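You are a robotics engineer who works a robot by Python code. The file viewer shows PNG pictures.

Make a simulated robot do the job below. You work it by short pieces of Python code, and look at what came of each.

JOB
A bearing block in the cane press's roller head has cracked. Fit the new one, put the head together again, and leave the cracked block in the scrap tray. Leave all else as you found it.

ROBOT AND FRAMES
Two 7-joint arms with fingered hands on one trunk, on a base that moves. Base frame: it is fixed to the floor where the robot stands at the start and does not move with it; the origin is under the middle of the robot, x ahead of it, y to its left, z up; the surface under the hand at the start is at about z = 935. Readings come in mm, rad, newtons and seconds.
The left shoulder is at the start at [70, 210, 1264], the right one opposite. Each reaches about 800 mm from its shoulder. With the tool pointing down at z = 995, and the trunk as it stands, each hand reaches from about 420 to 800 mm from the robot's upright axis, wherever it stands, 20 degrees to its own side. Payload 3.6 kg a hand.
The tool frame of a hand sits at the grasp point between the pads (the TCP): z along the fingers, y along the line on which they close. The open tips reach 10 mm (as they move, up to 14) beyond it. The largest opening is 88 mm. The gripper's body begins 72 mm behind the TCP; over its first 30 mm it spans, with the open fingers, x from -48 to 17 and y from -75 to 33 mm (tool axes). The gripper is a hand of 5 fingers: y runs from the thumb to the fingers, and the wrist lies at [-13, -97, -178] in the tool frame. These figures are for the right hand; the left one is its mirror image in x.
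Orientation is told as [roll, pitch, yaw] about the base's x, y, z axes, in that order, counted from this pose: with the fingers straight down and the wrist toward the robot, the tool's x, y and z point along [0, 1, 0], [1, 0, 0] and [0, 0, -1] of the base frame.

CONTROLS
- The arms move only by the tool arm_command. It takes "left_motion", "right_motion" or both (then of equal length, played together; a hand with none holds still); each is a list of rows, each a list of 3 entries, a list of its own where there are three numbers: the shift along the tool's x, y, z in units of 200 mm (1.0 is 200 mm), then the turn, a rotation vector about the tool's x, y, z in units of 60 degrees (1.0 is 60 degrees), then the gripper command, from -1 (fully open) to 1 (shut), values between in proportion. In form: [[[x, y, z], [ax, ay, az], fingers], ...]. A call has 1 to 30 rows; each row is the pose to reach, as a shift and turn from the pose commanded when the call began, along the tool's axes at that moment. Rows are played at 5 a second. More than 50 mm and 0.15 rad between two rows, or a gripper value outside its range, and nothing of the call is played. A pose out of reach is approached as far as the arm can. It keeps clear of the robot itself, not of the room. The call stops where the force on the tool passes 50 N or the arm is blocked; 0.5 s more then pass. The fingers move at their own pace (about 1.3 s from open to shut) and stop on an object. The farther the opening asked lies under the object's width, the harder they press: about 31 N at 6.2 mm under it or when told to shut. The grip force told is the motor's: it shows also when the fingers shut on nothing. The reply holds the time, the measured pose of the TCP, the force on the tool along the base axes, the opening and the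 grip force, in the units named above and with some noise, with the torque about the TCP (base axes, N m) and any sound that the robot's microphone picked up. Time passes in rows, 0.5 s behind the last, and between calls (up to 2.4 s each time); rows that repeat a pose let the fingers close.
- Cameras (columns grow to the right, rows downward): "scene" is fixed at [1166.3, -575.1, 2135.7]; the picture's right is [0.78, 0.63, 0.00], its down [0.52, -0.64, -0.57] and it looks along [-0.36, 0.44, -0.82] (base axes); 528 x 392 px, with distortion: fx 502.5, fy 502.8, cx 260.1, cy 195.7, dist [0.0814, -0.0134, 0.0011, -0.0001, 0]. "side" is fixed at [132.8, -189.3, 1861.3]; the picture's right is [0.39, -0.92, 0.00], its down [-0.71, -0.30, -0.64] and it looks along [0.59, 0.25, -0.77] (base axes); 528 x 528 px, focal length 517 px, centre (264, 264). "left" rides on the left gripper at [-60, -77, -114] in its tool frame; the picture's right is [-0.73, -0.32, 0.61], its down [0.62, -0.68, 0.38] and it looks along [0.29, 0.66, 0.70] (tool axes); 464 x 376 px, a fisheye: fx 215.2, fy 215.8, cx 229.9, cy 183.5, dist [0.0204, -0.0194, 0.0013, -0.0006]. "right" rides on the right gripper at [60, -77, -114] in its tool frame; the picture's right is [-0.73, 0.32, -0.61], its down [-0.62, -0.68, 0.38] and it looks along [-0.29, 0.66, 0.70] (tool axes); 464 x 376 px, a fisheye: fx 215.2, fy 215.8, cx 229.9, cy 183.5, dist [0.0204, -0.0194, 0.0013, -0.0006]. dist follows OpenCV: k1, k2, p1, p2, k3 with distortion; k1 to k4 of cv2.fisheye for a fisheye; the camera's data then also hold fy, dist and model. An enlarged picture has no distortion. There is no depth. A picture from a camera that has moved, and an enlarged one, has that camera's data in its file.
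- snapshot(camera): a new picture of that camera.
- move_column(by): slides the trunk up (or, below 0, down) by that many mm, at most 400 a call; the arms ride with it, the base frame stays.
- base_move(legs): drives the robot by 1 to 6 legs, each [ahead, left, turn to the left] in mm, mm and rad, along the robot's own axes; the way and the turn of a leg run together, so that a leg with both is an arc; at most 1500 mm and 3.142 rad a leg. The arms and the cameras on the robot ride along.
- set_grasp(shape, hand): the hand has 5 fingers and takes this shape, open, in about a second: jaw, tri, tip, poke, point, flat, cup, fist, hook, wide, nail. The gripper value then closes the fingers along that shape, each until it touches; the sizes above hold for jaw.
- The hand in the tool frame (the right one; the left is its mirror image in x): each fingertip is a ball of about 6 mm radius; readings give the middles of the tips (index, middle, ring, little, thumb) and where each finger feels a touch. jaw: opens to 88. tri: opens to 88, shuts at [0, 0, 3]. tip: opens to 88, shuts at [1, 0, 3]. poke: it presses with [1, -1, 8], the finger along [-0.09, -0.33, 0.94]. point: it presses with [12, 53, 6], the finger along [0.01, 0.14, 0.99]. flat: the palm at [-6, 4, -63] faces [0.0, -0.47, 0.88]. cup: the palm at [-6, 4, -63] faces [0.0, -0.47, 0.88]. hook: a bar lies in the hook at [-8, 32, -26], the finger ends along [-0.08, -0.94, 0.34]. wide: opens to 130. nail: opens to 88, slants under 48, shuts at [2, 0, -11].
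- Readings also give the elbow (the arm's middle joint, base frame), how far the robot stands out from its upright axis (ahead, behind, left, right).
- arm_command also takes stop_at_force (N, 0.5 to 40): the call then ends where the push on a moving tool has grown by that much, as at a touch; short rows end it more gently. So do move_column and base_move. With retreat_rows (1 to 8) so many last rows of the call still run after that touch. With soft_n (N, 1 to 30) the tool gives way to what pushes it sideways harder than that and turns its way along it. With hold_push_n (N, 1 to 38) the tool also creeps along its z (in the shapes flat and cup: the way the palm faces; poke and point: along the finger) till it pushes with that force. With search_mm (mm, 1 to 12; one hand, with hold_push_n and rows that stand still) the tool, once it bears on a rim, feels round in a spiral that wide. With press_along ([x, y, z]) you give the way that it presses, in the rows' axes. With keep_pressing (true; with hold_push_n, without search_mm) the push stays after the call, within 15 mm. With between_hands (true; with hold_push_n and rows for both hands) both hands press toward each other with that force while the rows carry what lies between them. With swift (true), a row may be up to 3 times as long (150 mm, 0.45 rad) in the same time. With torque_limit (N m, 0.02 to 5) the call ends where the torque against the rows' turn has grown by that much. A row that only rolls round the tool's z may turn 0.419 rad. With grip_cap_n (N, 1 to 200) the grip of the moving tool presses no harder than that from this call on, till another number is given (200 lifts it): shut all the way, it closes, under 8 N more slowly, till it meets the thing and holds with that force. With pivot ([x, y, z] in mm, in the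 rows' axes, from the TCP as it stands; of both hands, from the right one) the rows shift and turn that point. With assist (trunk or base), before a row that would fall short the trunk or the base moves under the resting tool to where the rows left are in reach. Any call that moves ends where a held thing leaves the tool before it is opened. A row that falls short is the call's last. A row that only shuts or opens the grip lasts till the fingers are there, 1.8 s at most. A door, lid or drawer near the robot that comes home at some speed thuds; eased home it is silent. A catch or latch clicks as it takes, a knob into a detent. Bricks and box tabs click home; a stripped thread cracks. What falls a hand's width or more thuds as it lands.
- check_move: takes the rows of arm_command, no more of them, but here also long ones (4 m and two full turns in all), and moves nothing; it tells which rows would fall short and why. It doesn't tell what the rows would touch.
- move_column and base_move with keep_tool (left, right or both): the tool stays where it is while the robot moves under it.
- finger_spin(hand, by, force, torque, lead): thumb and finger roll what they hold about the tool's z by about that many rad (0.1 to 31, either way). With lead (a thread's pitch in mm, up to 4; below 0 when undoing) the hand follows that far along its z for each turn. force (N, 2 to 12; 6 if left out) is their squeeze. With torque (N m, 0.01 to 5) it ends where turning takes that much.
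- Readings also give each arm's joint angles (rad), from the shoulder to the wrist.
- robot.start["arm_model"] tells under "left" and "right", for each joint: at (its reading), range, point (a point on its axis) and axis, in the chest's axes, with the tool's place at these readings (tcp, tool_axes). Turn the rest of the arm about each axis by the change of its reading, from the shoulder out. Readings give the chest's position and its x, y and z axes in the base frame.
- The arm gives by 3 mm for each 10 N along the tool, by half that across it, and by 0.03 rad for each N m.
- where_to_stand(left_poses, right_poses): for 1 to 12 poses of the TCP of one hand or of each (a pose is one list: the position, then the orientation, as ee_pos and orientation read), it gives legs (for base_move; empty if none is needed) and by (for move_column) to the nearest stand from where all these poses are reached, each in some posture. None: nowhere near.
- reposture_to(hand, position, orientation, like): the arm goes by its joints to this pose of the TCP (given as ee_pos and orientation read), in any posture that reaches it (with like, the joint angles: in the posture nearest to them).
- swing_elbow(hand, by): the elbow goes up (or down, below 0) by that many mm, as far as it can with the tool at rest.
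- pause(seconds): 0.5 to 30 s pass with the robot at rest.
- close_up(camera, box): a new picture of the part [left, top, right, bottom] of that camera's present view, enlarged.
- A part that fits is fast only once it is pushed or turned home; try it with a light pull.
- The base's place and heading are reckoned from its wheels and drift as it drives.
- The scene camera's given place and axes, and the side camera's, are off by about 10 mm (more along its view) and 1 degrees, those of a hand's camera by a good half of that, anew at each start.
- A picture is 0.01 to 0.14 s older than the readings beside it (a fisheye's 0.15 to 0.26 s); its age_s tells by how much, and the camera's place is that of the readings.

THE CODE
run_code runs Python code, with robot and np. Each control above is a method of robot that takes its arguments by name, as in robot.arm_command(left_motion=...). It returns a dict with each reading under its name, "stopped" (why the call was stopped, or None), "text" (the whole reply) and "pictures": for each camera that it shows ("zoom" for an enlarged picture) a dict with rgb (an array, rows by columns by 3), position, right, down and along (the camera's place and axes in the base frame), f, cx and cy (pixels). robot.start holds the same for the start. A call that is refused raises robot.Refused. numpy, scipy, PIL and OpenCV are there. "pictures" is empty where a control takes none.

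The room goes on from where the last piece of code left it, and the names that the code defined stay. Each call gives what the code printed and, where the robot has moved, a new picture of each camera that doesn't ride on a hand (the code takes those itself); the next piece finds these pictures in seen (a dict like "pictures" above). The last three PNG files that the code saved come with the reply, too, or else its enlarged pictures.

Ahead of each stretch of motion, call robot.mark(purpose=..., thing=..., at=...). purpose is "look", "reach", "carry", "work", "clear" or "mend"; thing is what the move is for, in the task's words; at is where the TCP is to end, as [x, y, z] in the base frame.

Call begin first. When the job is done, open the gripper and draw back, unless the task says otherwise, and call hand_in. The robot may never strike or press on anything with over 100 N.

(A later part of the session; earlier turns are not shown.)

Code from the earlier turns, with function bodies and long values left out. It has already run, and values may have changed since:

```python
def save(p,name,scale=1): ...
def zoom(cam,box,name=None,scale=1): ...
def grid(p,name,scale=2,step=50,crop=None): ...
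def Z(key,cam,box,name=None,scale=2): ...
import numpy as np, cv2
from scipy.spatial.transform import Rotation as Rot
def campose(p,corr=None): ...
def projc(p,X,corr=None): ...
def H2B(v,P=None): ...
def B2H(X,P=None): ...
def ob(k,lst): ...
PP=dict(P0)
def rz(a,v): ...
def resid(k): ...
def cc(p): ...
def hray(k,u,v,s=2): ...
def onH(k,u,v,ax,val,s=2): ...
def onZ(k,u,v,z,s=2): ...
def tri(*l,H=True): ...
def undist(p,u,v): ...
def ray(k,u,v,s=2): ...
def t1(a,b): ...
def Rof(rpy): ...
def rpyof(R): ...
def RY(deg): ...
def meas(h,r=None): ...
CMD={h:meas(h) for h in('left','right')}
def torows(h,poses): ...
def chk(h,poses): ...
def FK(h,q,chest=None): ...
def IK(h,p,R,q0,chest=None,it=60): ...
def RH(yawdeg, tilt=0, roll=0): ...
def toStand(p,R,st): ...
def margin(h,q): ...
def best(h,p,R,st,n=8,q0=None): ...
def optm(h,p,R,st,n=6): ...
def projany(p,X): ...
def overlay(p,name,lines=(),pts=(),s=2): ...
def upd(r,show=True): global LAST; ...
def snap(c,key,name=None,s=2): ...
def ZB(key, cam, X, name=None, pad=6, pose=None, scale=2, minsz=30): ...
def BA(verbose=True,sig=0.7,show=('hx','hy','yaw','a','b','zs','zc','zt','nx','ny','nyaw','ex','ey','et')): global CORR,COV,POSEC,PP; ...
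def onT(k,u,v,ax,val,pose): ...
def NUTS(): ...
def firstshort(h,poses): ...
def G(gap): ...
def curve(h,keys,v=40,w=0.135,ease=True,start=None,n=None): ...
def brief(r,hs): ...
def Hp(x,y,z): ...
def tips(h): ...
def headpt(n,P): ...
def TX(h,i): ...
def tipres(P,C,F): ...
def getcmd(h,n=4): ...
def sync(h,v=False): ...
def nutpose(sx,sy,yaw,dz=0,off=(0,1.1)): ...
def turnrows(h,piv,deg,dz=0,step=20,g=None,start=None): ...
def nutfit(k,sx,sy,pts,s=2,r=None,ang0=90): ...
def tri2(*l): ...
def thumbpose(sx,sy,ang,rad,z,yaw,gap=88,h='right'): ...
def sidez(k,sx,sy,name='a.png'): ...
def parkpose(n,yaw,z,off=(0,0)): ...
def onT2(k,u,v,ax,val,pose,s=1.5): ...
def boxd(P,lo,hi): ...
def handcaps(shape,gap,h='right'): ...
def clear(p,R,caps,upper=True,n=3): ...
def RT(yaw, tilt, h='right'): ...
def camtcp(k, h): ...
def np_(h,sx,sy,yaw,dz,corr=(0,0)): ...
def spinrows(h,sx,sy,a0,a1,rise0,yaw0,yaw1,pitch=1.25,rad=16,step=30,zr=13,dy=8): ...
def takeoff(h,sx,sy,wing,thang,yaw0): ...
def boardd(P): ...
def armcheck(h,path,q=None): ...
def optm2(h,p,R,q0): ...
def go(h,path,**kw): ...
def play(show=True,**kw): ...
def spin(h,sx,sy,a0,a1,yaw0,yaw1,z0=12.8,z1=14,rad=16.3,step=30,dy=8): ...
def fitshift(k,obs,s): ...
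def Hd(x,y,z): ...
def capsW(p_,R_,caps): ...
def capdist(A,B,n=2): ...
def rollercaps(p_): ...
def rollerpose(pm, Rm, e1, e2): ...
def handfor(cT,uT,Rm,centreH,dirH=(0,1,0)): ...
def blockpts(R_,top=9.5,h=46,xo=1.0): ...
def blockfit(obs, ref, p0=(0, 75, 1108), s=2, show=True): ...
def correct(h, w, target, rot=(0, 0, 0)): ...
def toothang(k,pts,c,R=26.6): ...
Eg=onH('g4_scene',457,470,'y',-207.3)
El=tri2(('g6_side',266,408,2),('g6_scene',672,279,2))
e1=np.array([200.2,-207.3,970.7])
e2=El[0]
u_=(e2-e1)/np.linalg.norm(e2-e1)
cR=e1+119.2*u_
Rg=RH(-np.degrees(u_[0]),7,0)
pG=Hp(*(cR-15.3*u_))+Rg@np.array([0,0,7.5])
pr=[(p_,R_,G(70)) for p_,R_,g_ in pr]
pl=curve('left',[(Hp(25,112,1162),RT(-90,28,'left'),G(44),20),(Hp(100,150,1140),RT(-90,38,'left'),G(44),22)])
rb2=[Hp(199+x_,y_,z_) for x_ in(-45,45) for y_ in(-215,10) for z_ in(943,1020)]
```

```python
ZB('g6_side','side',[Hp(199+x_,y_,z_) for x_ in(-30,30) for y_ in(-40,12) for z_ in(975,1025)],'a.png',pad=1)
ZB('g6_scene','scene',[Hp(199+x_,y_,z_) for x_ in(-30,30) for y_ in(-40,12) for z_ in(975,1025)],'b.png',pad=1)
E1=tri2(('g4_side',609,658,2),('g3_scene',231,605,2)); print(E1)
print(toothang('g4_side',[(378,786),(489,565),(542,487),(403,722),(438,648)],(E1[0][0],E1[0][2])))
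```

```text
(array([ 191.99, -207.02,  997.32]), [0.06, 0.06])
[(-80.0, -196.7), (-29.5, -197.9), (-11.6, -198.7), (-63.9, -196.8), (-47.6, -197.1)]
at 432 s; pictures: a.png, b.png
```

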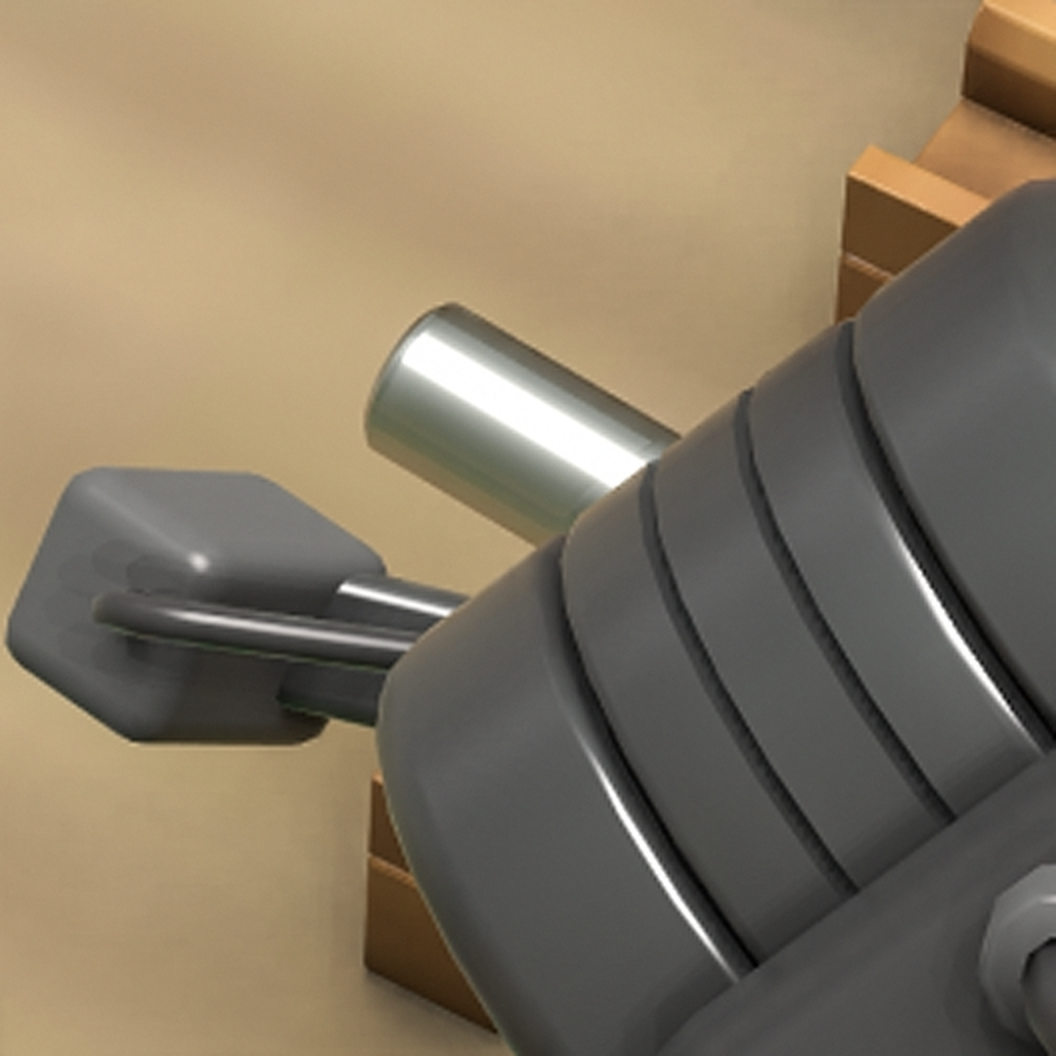

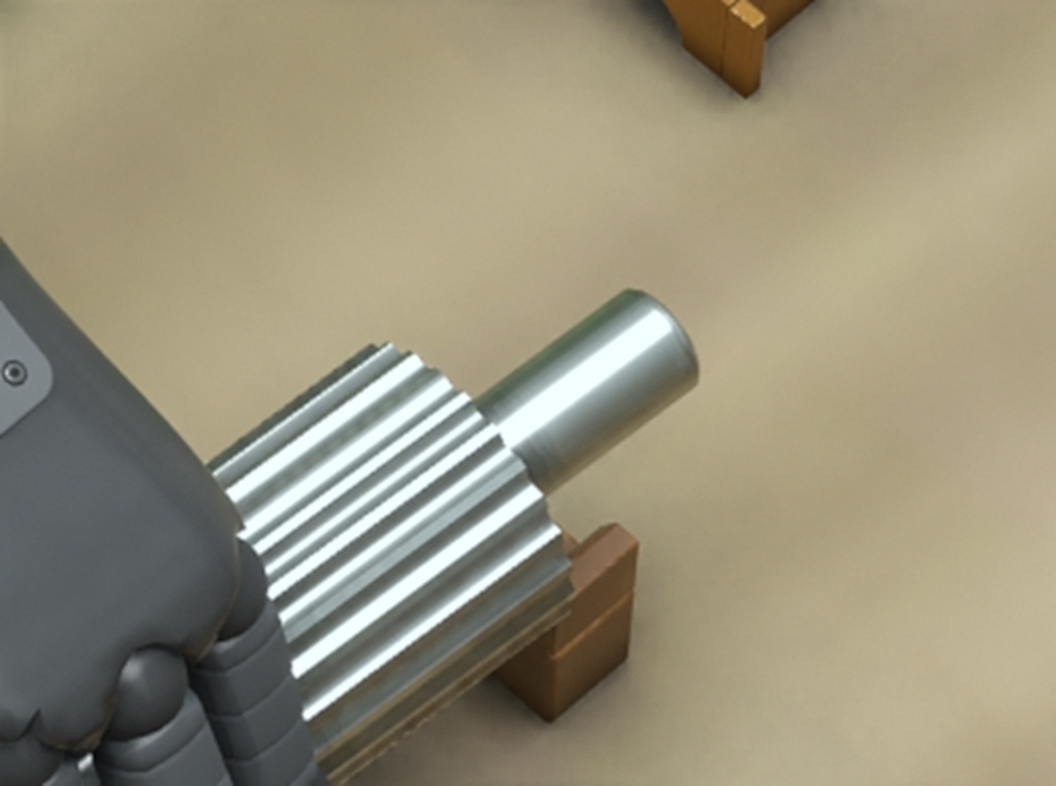

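```python
E2=tri2(('g6_side',407,372,2),('g6_scene',662,335,2)); print(E2)
d_=E2[0]-E1[0]; print(np.linalg.norm(d_),np.degrees(np.arctan2(d_[2],d_[1])),np.degrees(np.arctan2(d_[0],d_[1])))
sync('right',True); pm,Rm=CMD['right']
cT,uT=rollerpose(pm,Rm,E1[0],E2[0]); print(cT,uT)
def spun(Rm,deg): return Rot.from_rotvec(Hd(0,1,0)*np.radians(deg)).as_matrix()@Rm   # + : the roller's top goes ahead
Rs_=spun(Rm,3.8)
pS,RSr=handfor(cT,uT,Rs_,(0,0,1058.7)); print(B2H(pS),np.degrees(rpyof(Rot.from_euler('z',-PP['yaw']).as_matrix()@RSr)).round(1))
print(clear(pS,RSr,handcaps('jaw',28,'right'),upper=False,n=4),clear(pS,RSr,handcaps('jaw',60,'right'),upper=False,n=4))
def rollercaps2():
    f_=lambda y_:cT+uT*y_
    return [('body',f_(-36),f_(36),23),('bodyE',f_(-52),f_(52),17),('shaft',f_(-112),f_(85),8)]+[('gear',f_(-104)+19*v_,f_(-104)-19*v_,8) for v_ in(np.array([0,1.,0]),np.array([0,0,1.]),np.array([0,.7,.7]),np.array([0,.7,-.7]))]
keys=[(pm+Hd(-12,8,70),Rm,1.0,22),(pS+Hd(120,-35,95),RSr,1.0,28),(pS+Hd(35,-4,104),RSr,1.0,24),(pS+Hd(1,0,92),RSr,1.0,14),(pS+Hd(0,0,58),RSr,1.0,12)]
path=curve('right',keys); full=path+[(pS+Hd(0,0,z_),RSr,1.0) for z_ in(30,0)]
print(len(path),chk('right',full)[:150],armcheck('right',full))
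LW=capsW(*CMD['left'],handcaps('tri',44,'left'))
for p_,R_,g_ in path: print(B2H(p_+R_@cT).round(0),clear(p_,R_,handcaps('jaw',28,'right')+rollercaps2(),upper=False,n=2),capdist(capsW(p_,R_,handcaps('jaw',28,'right')+rollercaps2()),LW,1))
```

```text
(array([ 206.95,    4.34, 1003.17]), [0.22, 0.22])
211.96859647693714 1.5839325437069798 4.046594311845859
sync right cmd-est [ 200.8 -103.1  992.4] mine [ 201.  -103.4  992.1] meas [ 201.  -101.4  992.7]
[14.97  0.57 -8.17] [ 1.    0.07 -0.02]
[   0.97  -15.12 1050.85] [-1.3 -3.   4.3]
[('little-post', 5.4), ('thumb-lowroll', 11.0), ('palm-stud', 12.1), ('index-lowroll', 13.1)] [('little-post', 5.5), ('palm-stud', 12.1), ('little-stud', 14.5), ('palm-post', 14.8)]
18 every row is in reach
right fingertips at the last pose, as now bent (base frame): [[614.0, 80.0, 1047.0], [612.0, 67.0, 1048.0], [610.0, 52.0, 1050.0 board 344 cam 274 head -2 margin 0.09 err 0.001
[ 200.  -88. 1011.] [('wrist-stud', 34.0), ('wrist-post', 36.1)] [(127, 'cam', 'mid')]
[ 197.  -86. 1033.] [('wrist-stud', 42.5), ('wrist-post', 46.1)] [(120, 'cam', 'mid')]
[ 193.  -83. 1054.] [('wrist-stud', 49.8), ('wrist-post', 55.0)] [(115, 'cam', 'mid')]
[ 187.  -79. 1074.] [('wrist-stud', 56.7), ('wrist-post', 63.5)] [(113, 'cam', 'mid')]
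[ 176.  -72. 1098.] [('wrist-stud', 63.5), ('wrist-post', 75.4)] [(113, 'cam', 'mid')]
[ 160.  -60. 1122.] [('wrist-stud', 73.6), ('thenar-stud', 86.1)] [(97, 'shaft', 'mid')]
[ 141.  -47. 1142.] [('thumb2-stud', 77.1), ('thumb-post', 77.3)] [(72, 'shaft', 'mid')]
[ 121.  -36. 1153.] [('thumb-post', 66.0), ('thumb2-stud', 66.3)] [(54, 'shaft', 'mid')]
[ 101.  -26. 1157.] [('body-stud', 52.0), ('thumb-stud', 53.8)] [(39, 'shaft', 'mid')]
[  77.  -16. 1160.] [('body-stud', 36.0), ('bodyE-stud', 38.2)] [(31, 'shaft', 'mid')]
[  53.   -9. 1162.] [('bodyE-stud', 25.6), ('body-stud', 26.8)] [(30, 'shaft', 'index2')]
[  34.   -4. 1163.] [('bodyE-stud', 22.1), ('body-stud', 25.2)] [(37, 'shaft', 'index2')]
[  17.   -2. 1160.] [('bodyE-stud', 22.7), ('gear-stud', 25.1)] [(47, 'shaft', 'index2')]
[   4.   -0. 1155.] [('gear-stud', 23.6), ('bodyE-stud', 25.0)] [(58, 'shaft', 'index2')]
[   1.    0. 1148.] [('gear-stud', 21.9), ('bodyE-stud', 23.0)] [(62, 'shaft', 'index2')]
[   0.    0. 1138.] [('bodyE-stud', 18.9), ('gear-stud', 20.4)] [(66, 'shaft', 'index2')]
[   0.    0. 1124.] [('gear-post', 11.6), ('bodyE-post', 13.2)] [(71, 'shaft', 'index2')]
[   0.    0. 1117.] [('bodyE-post', 8.2), ('gear-post', 9.2)] [(74, 'shaft', 'index2')]
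at 432 s; pictures: scene, side
```

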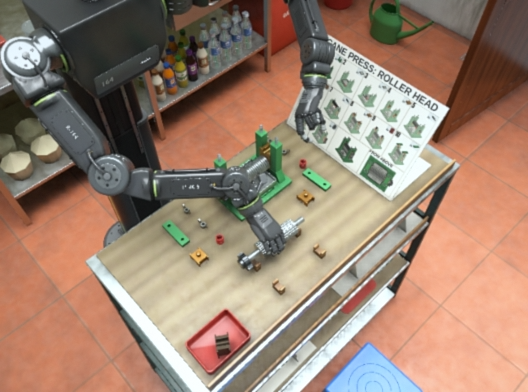

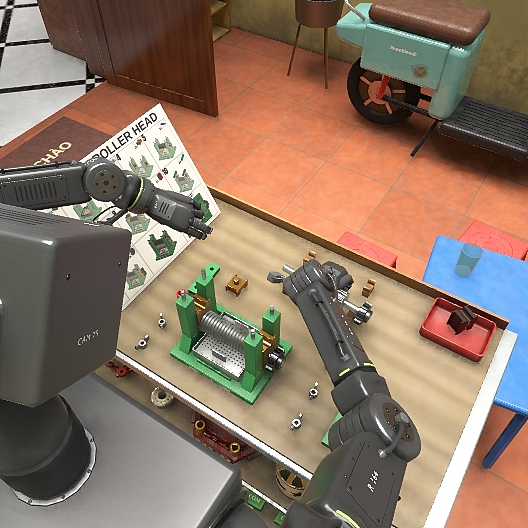

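```python
keys=[(pm+Hd(-12,8,70),Rm,1.0,24),(pS+Hd(120,-35,95),RSr,1.0,30),(pS+Hd(35,-4,102),RSr,1.0,26),(pS+Hd(1,0,88),RSr,1.0,15),(pS+Hd(0,0,32),RSr,1.0,12)]
path=curve('right',keys)
wc=min(clear(p_,R_,handcaps('jaw',28,'right')+rollercaps2(),upper=False,n=1)[0][::-1] for p_,R_,g_ in path); print(len(path),wc)
if wc[0]>3:
    r=go('right',path,grip_cap_n=200); tips('right'); sync('right',True)
    gb3=[Hp(x_,y_,z_) for x_ in(-30,30) for y_ in(-122,-55) for z_ in(1010,1120)]
    ZB('h_si','side',gb3,'a.png',pad=1); ZB('h_sc','scene',gb3,'b.png',pad=1)
    ZB('h_l','left',[Hp(x_,y_,z_) for x_ in(-28,28) for y_ in(50,95) for z_ in(1045,1120)],'c.png',pad=1)
```

```text
19 (3.5, 'bodyE-post')
t436.3 right H=[   0.   -14.3 1080.7] cmdH=[   1.   -15.1 1082.9] rpyH=[-1.3 -3.2  4.2] F_H=[  0.4  -0.4 -15.9] T_H=[ 0.02 -0.03 -0.02] gap=24.5 gf=31.2 stopped=None
   > right_touch: [[4.9, 19.3, -4.0], [-9.0, 14.3, 0.0], [-22.3, 15.2, -0.8], [-35.2, 14.6, -10.5], [1.2, -19.0, -7.1]]
   > right joints allow a turn about the tool's z of: [0.698, -1.222]
right [[3.4, 18.9, 1.4], [-8.5, 17.4, 1.6], [-24.2, 19.0, -0.2], [-36.1, 19.3, -11.0], [3.2, -18.9, 0.9]] q [1.593, -0.024, -1.969, 1.801, 0.799, -1.403, 1.955]
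sync right cmd-est [   0.5  -15.  1080.9] mine [   1.   -15.1 1082.9] meas [   0.   -14.3 1080.7]
at 436 s; pictures: scene, side, a.png, b.png, c.png
```

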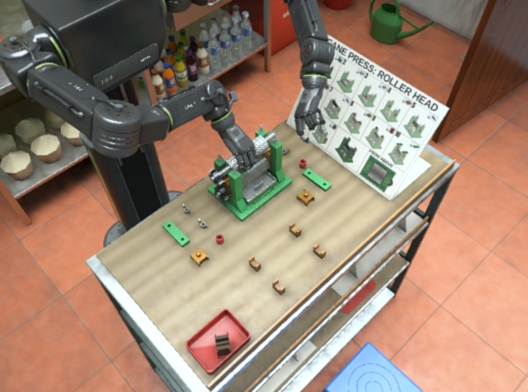

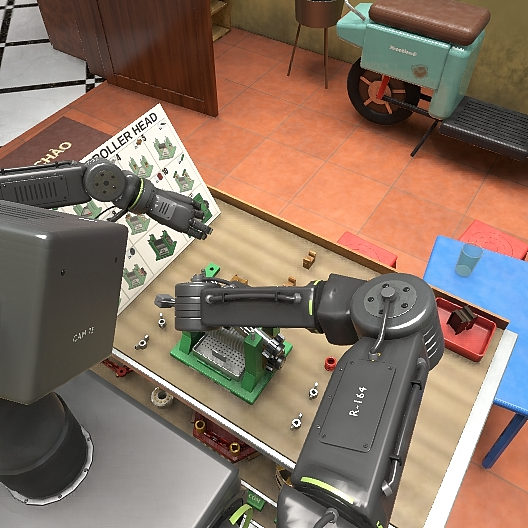

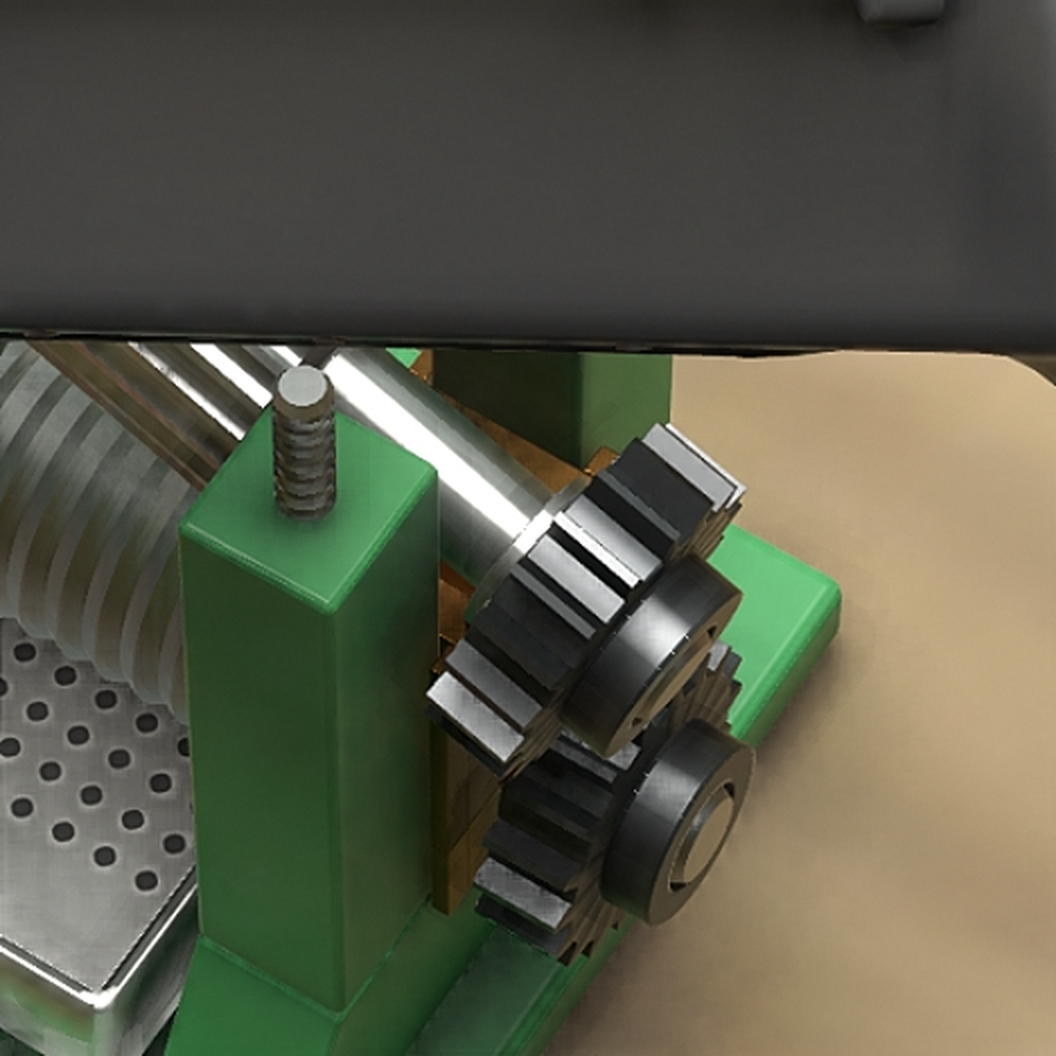

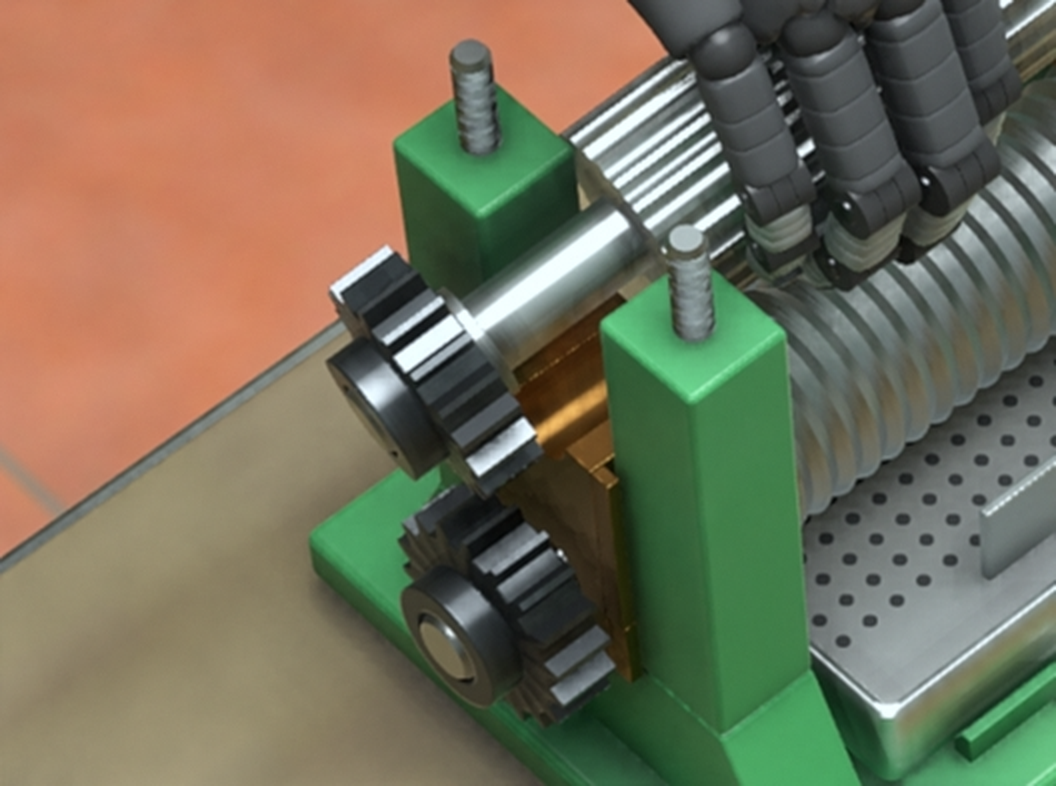

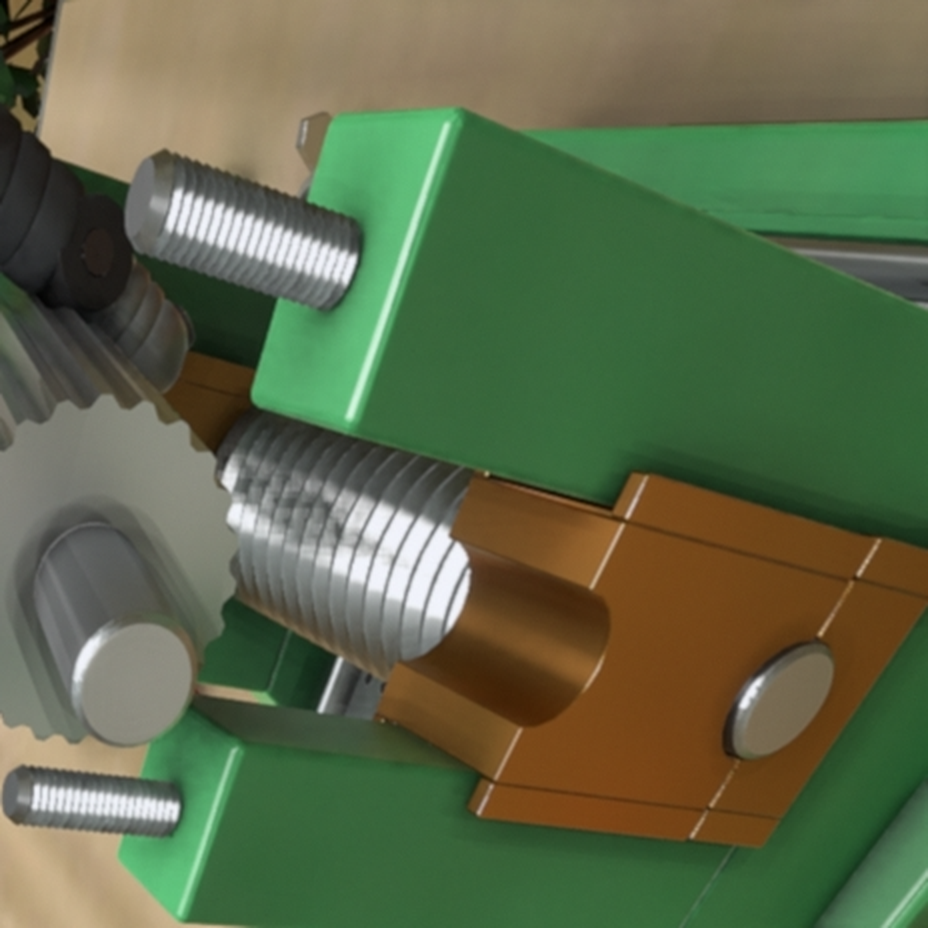

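```python
E1=tri2(('h_si',679,680,2),('h_sc',367,418,2)); print(E1)
lb=[Hp(x_,y_,z_) for x_ in(-30,34) for y_ in(45,95) for z_ in(1075,1135)]
ZB('h2_sc','scene',lb,'a.png',pad=1); ZB('h2_si','side',lb,'b.png',pad=1); ZB('h2_r','right',lb,'c.png',pad=1)
for yy in (86,88,90): print(onH('h_l',134,686,'y',yy).round(1))
print('check left cam: stud tops',onH('h_l',140,208,'y',75).round(1),onH('h_l',10,797,'y',75).round(1),'lower shaft end',onH('h_l',784,703,'y',92.5).round(1))
```

```text
(array([ -12.55, -119.56, 1074.4 ]), [0.32, 0.32])
[  12.6   86.  1119.4]
[  12.2   88.  1120.5]
[  11.8   90.  1121.6]
check left cam: stud tops [ -28.8   75.  1127.6] [  31.   75. 1128.] lower shaft end [   0.6   92.5 1014.4]
at 436 s; pictures: a.png, b.png, c.png
```

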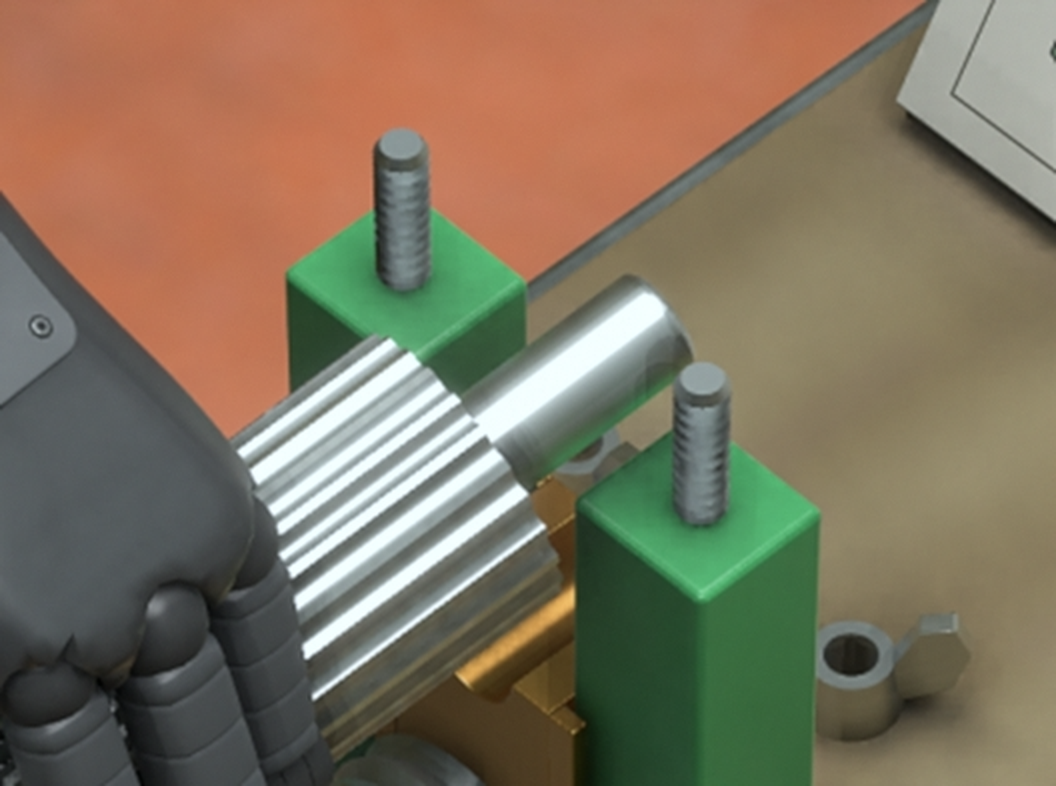

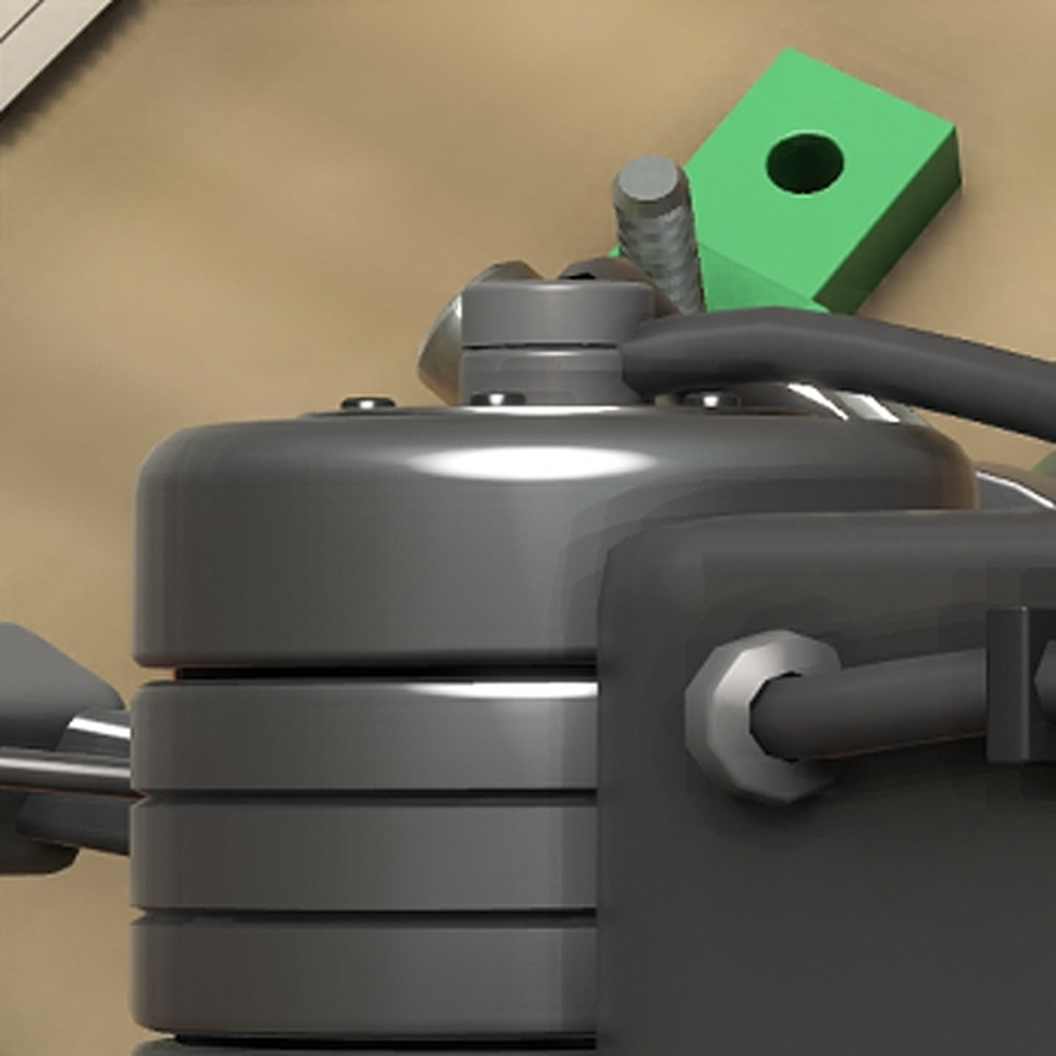

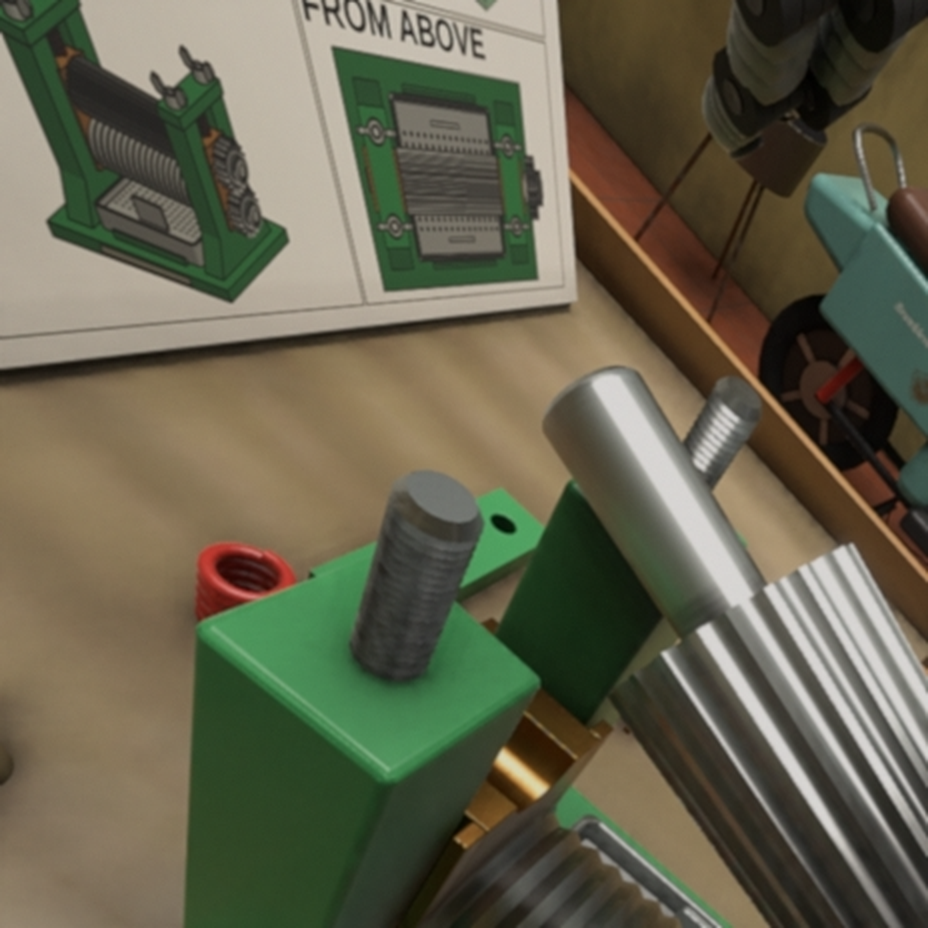

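```python
E2=tri2(('h2_sc',657,318,2),('h2_si',478,330,2)); print(E2, tri2(('h2_sc',657,318,2),('h_l',134,686,2)))
print(toothang('h_si',[(497,764),(603,628),(634,587),(528,730)],(E1[0][0]+1,E1[0][2]+1.9)))
pm,Rm=CMD['right']
cT,uT=rollerpose(pm,Rm,E1[0],np.array([11.3,86.2,1119.3])); print(cT,uT)
pH,RHv=handfor(cT,uT,Rm,(0,-0.3,1086),(0,1,-0.012))
pS,_=handfor(cT,uT,Rm,(0,-0.3,1058.7),(0,1,-0.012))
print(B2H(pH),np.degrees(rpyof(Rot.from_euler('z',-PP['yaw']).as_matrix()@RHv)).round(1),clear(pS,RHv,handcaps('jaw',26,'right'),upper=False,n=4))
path=curve('right',[(pH,RHv,1.0,5)],w=0.08); print(len(path),chk('right',path+[(pS,RHv,1.0)])[:200])
```

```text
(array([  11.56,   84.76, 1117.46]), [0.5, 0.5]) (array([  12.63,   84.55, 1118.81]), [0.32, 0.32])
[(-83.7, -108.3), (-28.9, -115.3), (-15.1, -116.1), (-65.4, -111.4)]
[ 10.68   2.18 -18.9 ] [ 0.96  0.19 -0.22]
[   1.15  -15.32 1070.22] [-14.1  -1.4  11.3] [('thumb-lowroll', 3.9), ('index-lowroll', 4.2), ('mid-lowroll', 8.2), ('little-post', 13.9)]
5 every row is in reach
right fingertips at the last pose, as now bent (base frame): [[611.0, 80.0, 1041.0], [611.0, 68.0, 1043.0], [613.0, 55.0, 1050.0], [613.0, 46.0, 1063.0], [574.0, 79.0, 1041.0]]
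at 436 s; pictures: scene, side
```

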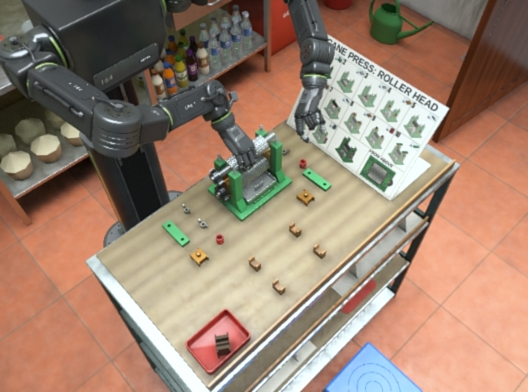

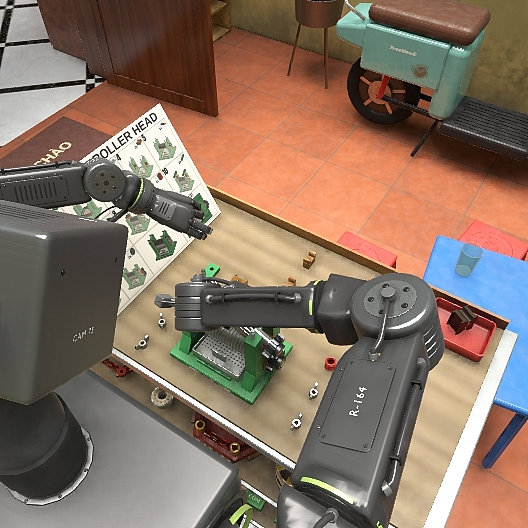

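```python
r=go('right',path,grip_cap_n=200); tips('right'); sync('right',True)
ZB('h_si','side',gb3,'a.png',pad=1); ZB('h_sc','scene',gb3,'b.png',pad=1)
ZB('h_l','left',[Hp(x_,y_,z_) for x_ in(-28,28) for y_ in(50,95) for z_ in(1045,1112)],'c.png',pad=1)
```

```text
t437.9 right H=[   2.4  -14.4 1071.6] cmdH=[   1.2  -15.3 1070.2] rpyH=[-14.2  -1.6  11.4] F_H=[ -0.5   0.8 -16. ] T_H=[-0.04 -0.06 -0.02] gap=24.5 gf=31.2 stopped=None
   > right_touch: [[4.5, 20.0, -3.6], [-9.4, 14.8, 0.4], [-22.0, 15.0, -0.5], [-35.1, 14.7, -10.4], [3.5, -20.1, -6.9]]
   > right joints allow a turn about the tool's z of: [0.349, -2.443]
right [[3.4, 18.9, 1.4], [-8.5, 17.4, 1.6], [-22.9, 18.7, -0.4], [-36.4, 19.2, -10.5], [3.8, -19.6, 0.6]] q [1.628, -0.141, -2.028, 1.689, 0.902, -1.428, 1.749]
sync right cmd-est [   1.1  -15.4 1070.2] mine [   1.2  -15.3 1070.2] meas [   2.4  -14.4 1071.6]
at 438 s; pictures: scene, side, a.png, b.png, c.png
```

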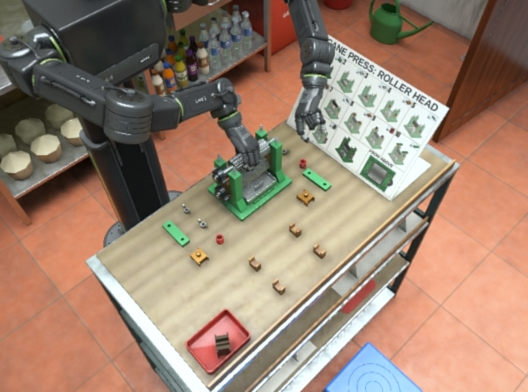

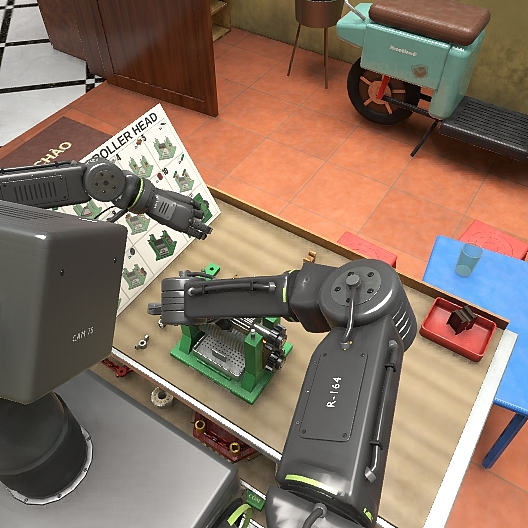

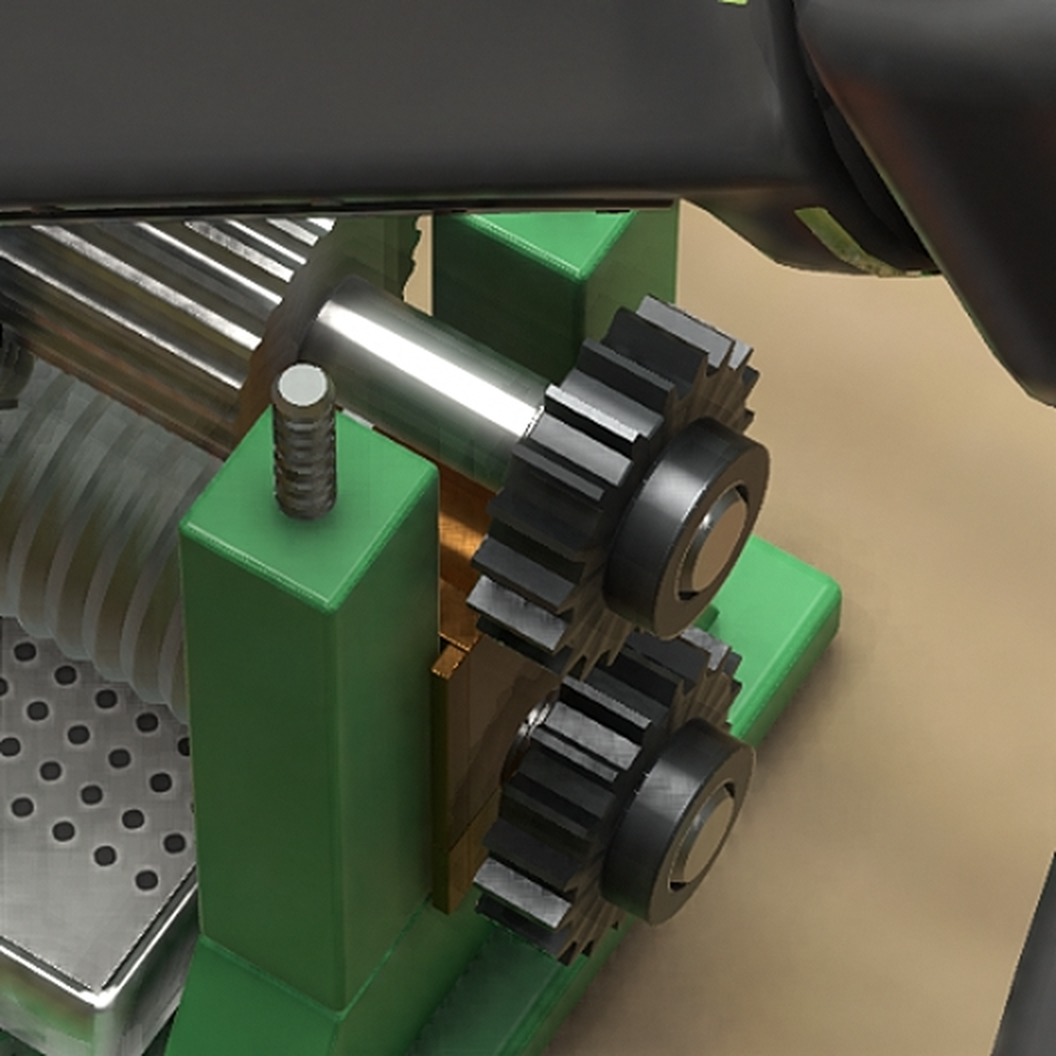

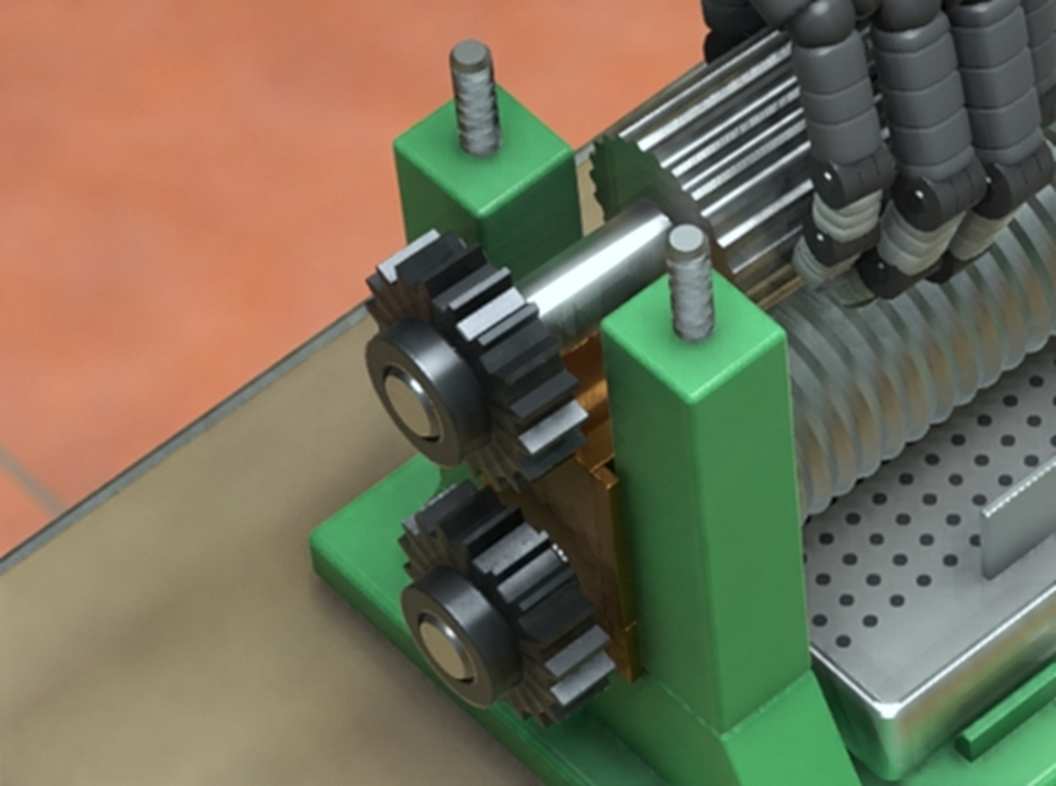

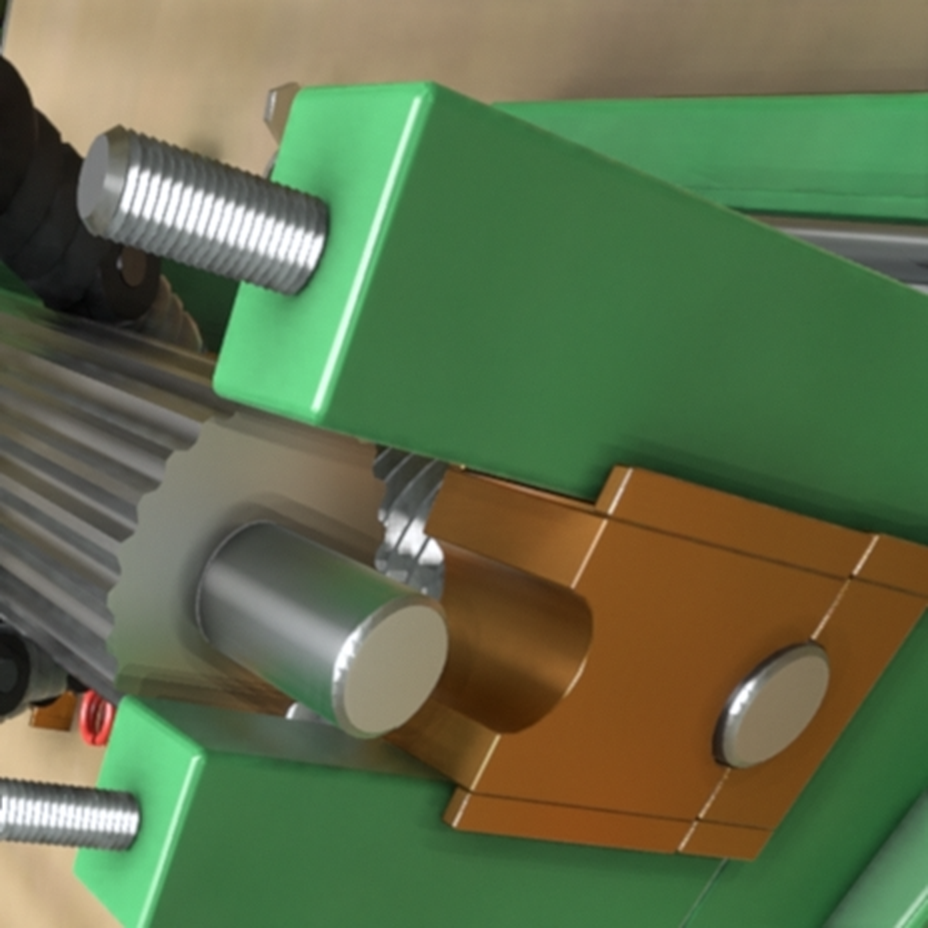

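```python
E1=tri2(('h_si',720,547,2),('h_sc',406,403,2)); print('gear end',E1)
Lw=tri2(('h_si',709,838,2),('h_sc',441,649,2)); print('lower shaft end',Lw)
print('left end',[onH('h_l',394,670,'y',yy).round(1) for yy in(91.5,92.5)],'lower',onH('h_l',777,707,'y',92.5).round(1))
print('teeth side',toothang('h_si',[(553,652),(597,501),(633,443),(557,612),(575,560)],(E1[0][0],E1[0][2])))
print('teeth scene',toothang('h_sc',[(450,309),(478,347),(503,380),(532,452)],(E1[0][0],E1[0][2])))
print('lower side',toothang('h_si',[(557,928),(621,783),(648,729),(570,876),(591,828)],(Lw[0][0],Lw[0][2])))
print('lower scene',toothang('h_sc',[(496,590),(476,556),(523,622),(562,706)],(Lw[0][0],Lw[0][2])))
lb=[Hp(x_,y_,z_) for x_ in(-26,26) for y_ in(45,95) for z_ in(1050,1110)]
ZB('h2_sc','scene',lb,'a.png',pad=1); ZB('h2_r','right',lb,'c.png',pad=1)
```

```text
gear end (array([  -0.73, -118.19, 1089.13]), [0.14, 0.14])
lower shaft end (array([   0.05, -118.62, 1013.05]), [0.07, 0.07])
left end [array([   5.2,   91.5, 1082.1]), array([   5. ,   92.5, 1083. ])] lower [   1.3   92.5 1014.7]
teeth side [(-82.7, -109.7), (-33.4, -108.5), (-15.0, -108.9), (-67.8, -109.1), (-50.6, -109.1)]
teeth scene [(12.8, -109.7), (31.5, -110.2), (47.6, -109.7), (83.0, -110.1)]
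lower side [(-75.9, -110.3), (-24.8, -110.9), (-7.3, -110.2), (-56.4, -109.9), (-40.3, -110.0)]
lower scene [(25.0, -112.0), (8.5, -110.5), (42.0, -111.3), (88.0, -111.0)]
at 438 s; pictures: a.png, c.png
```

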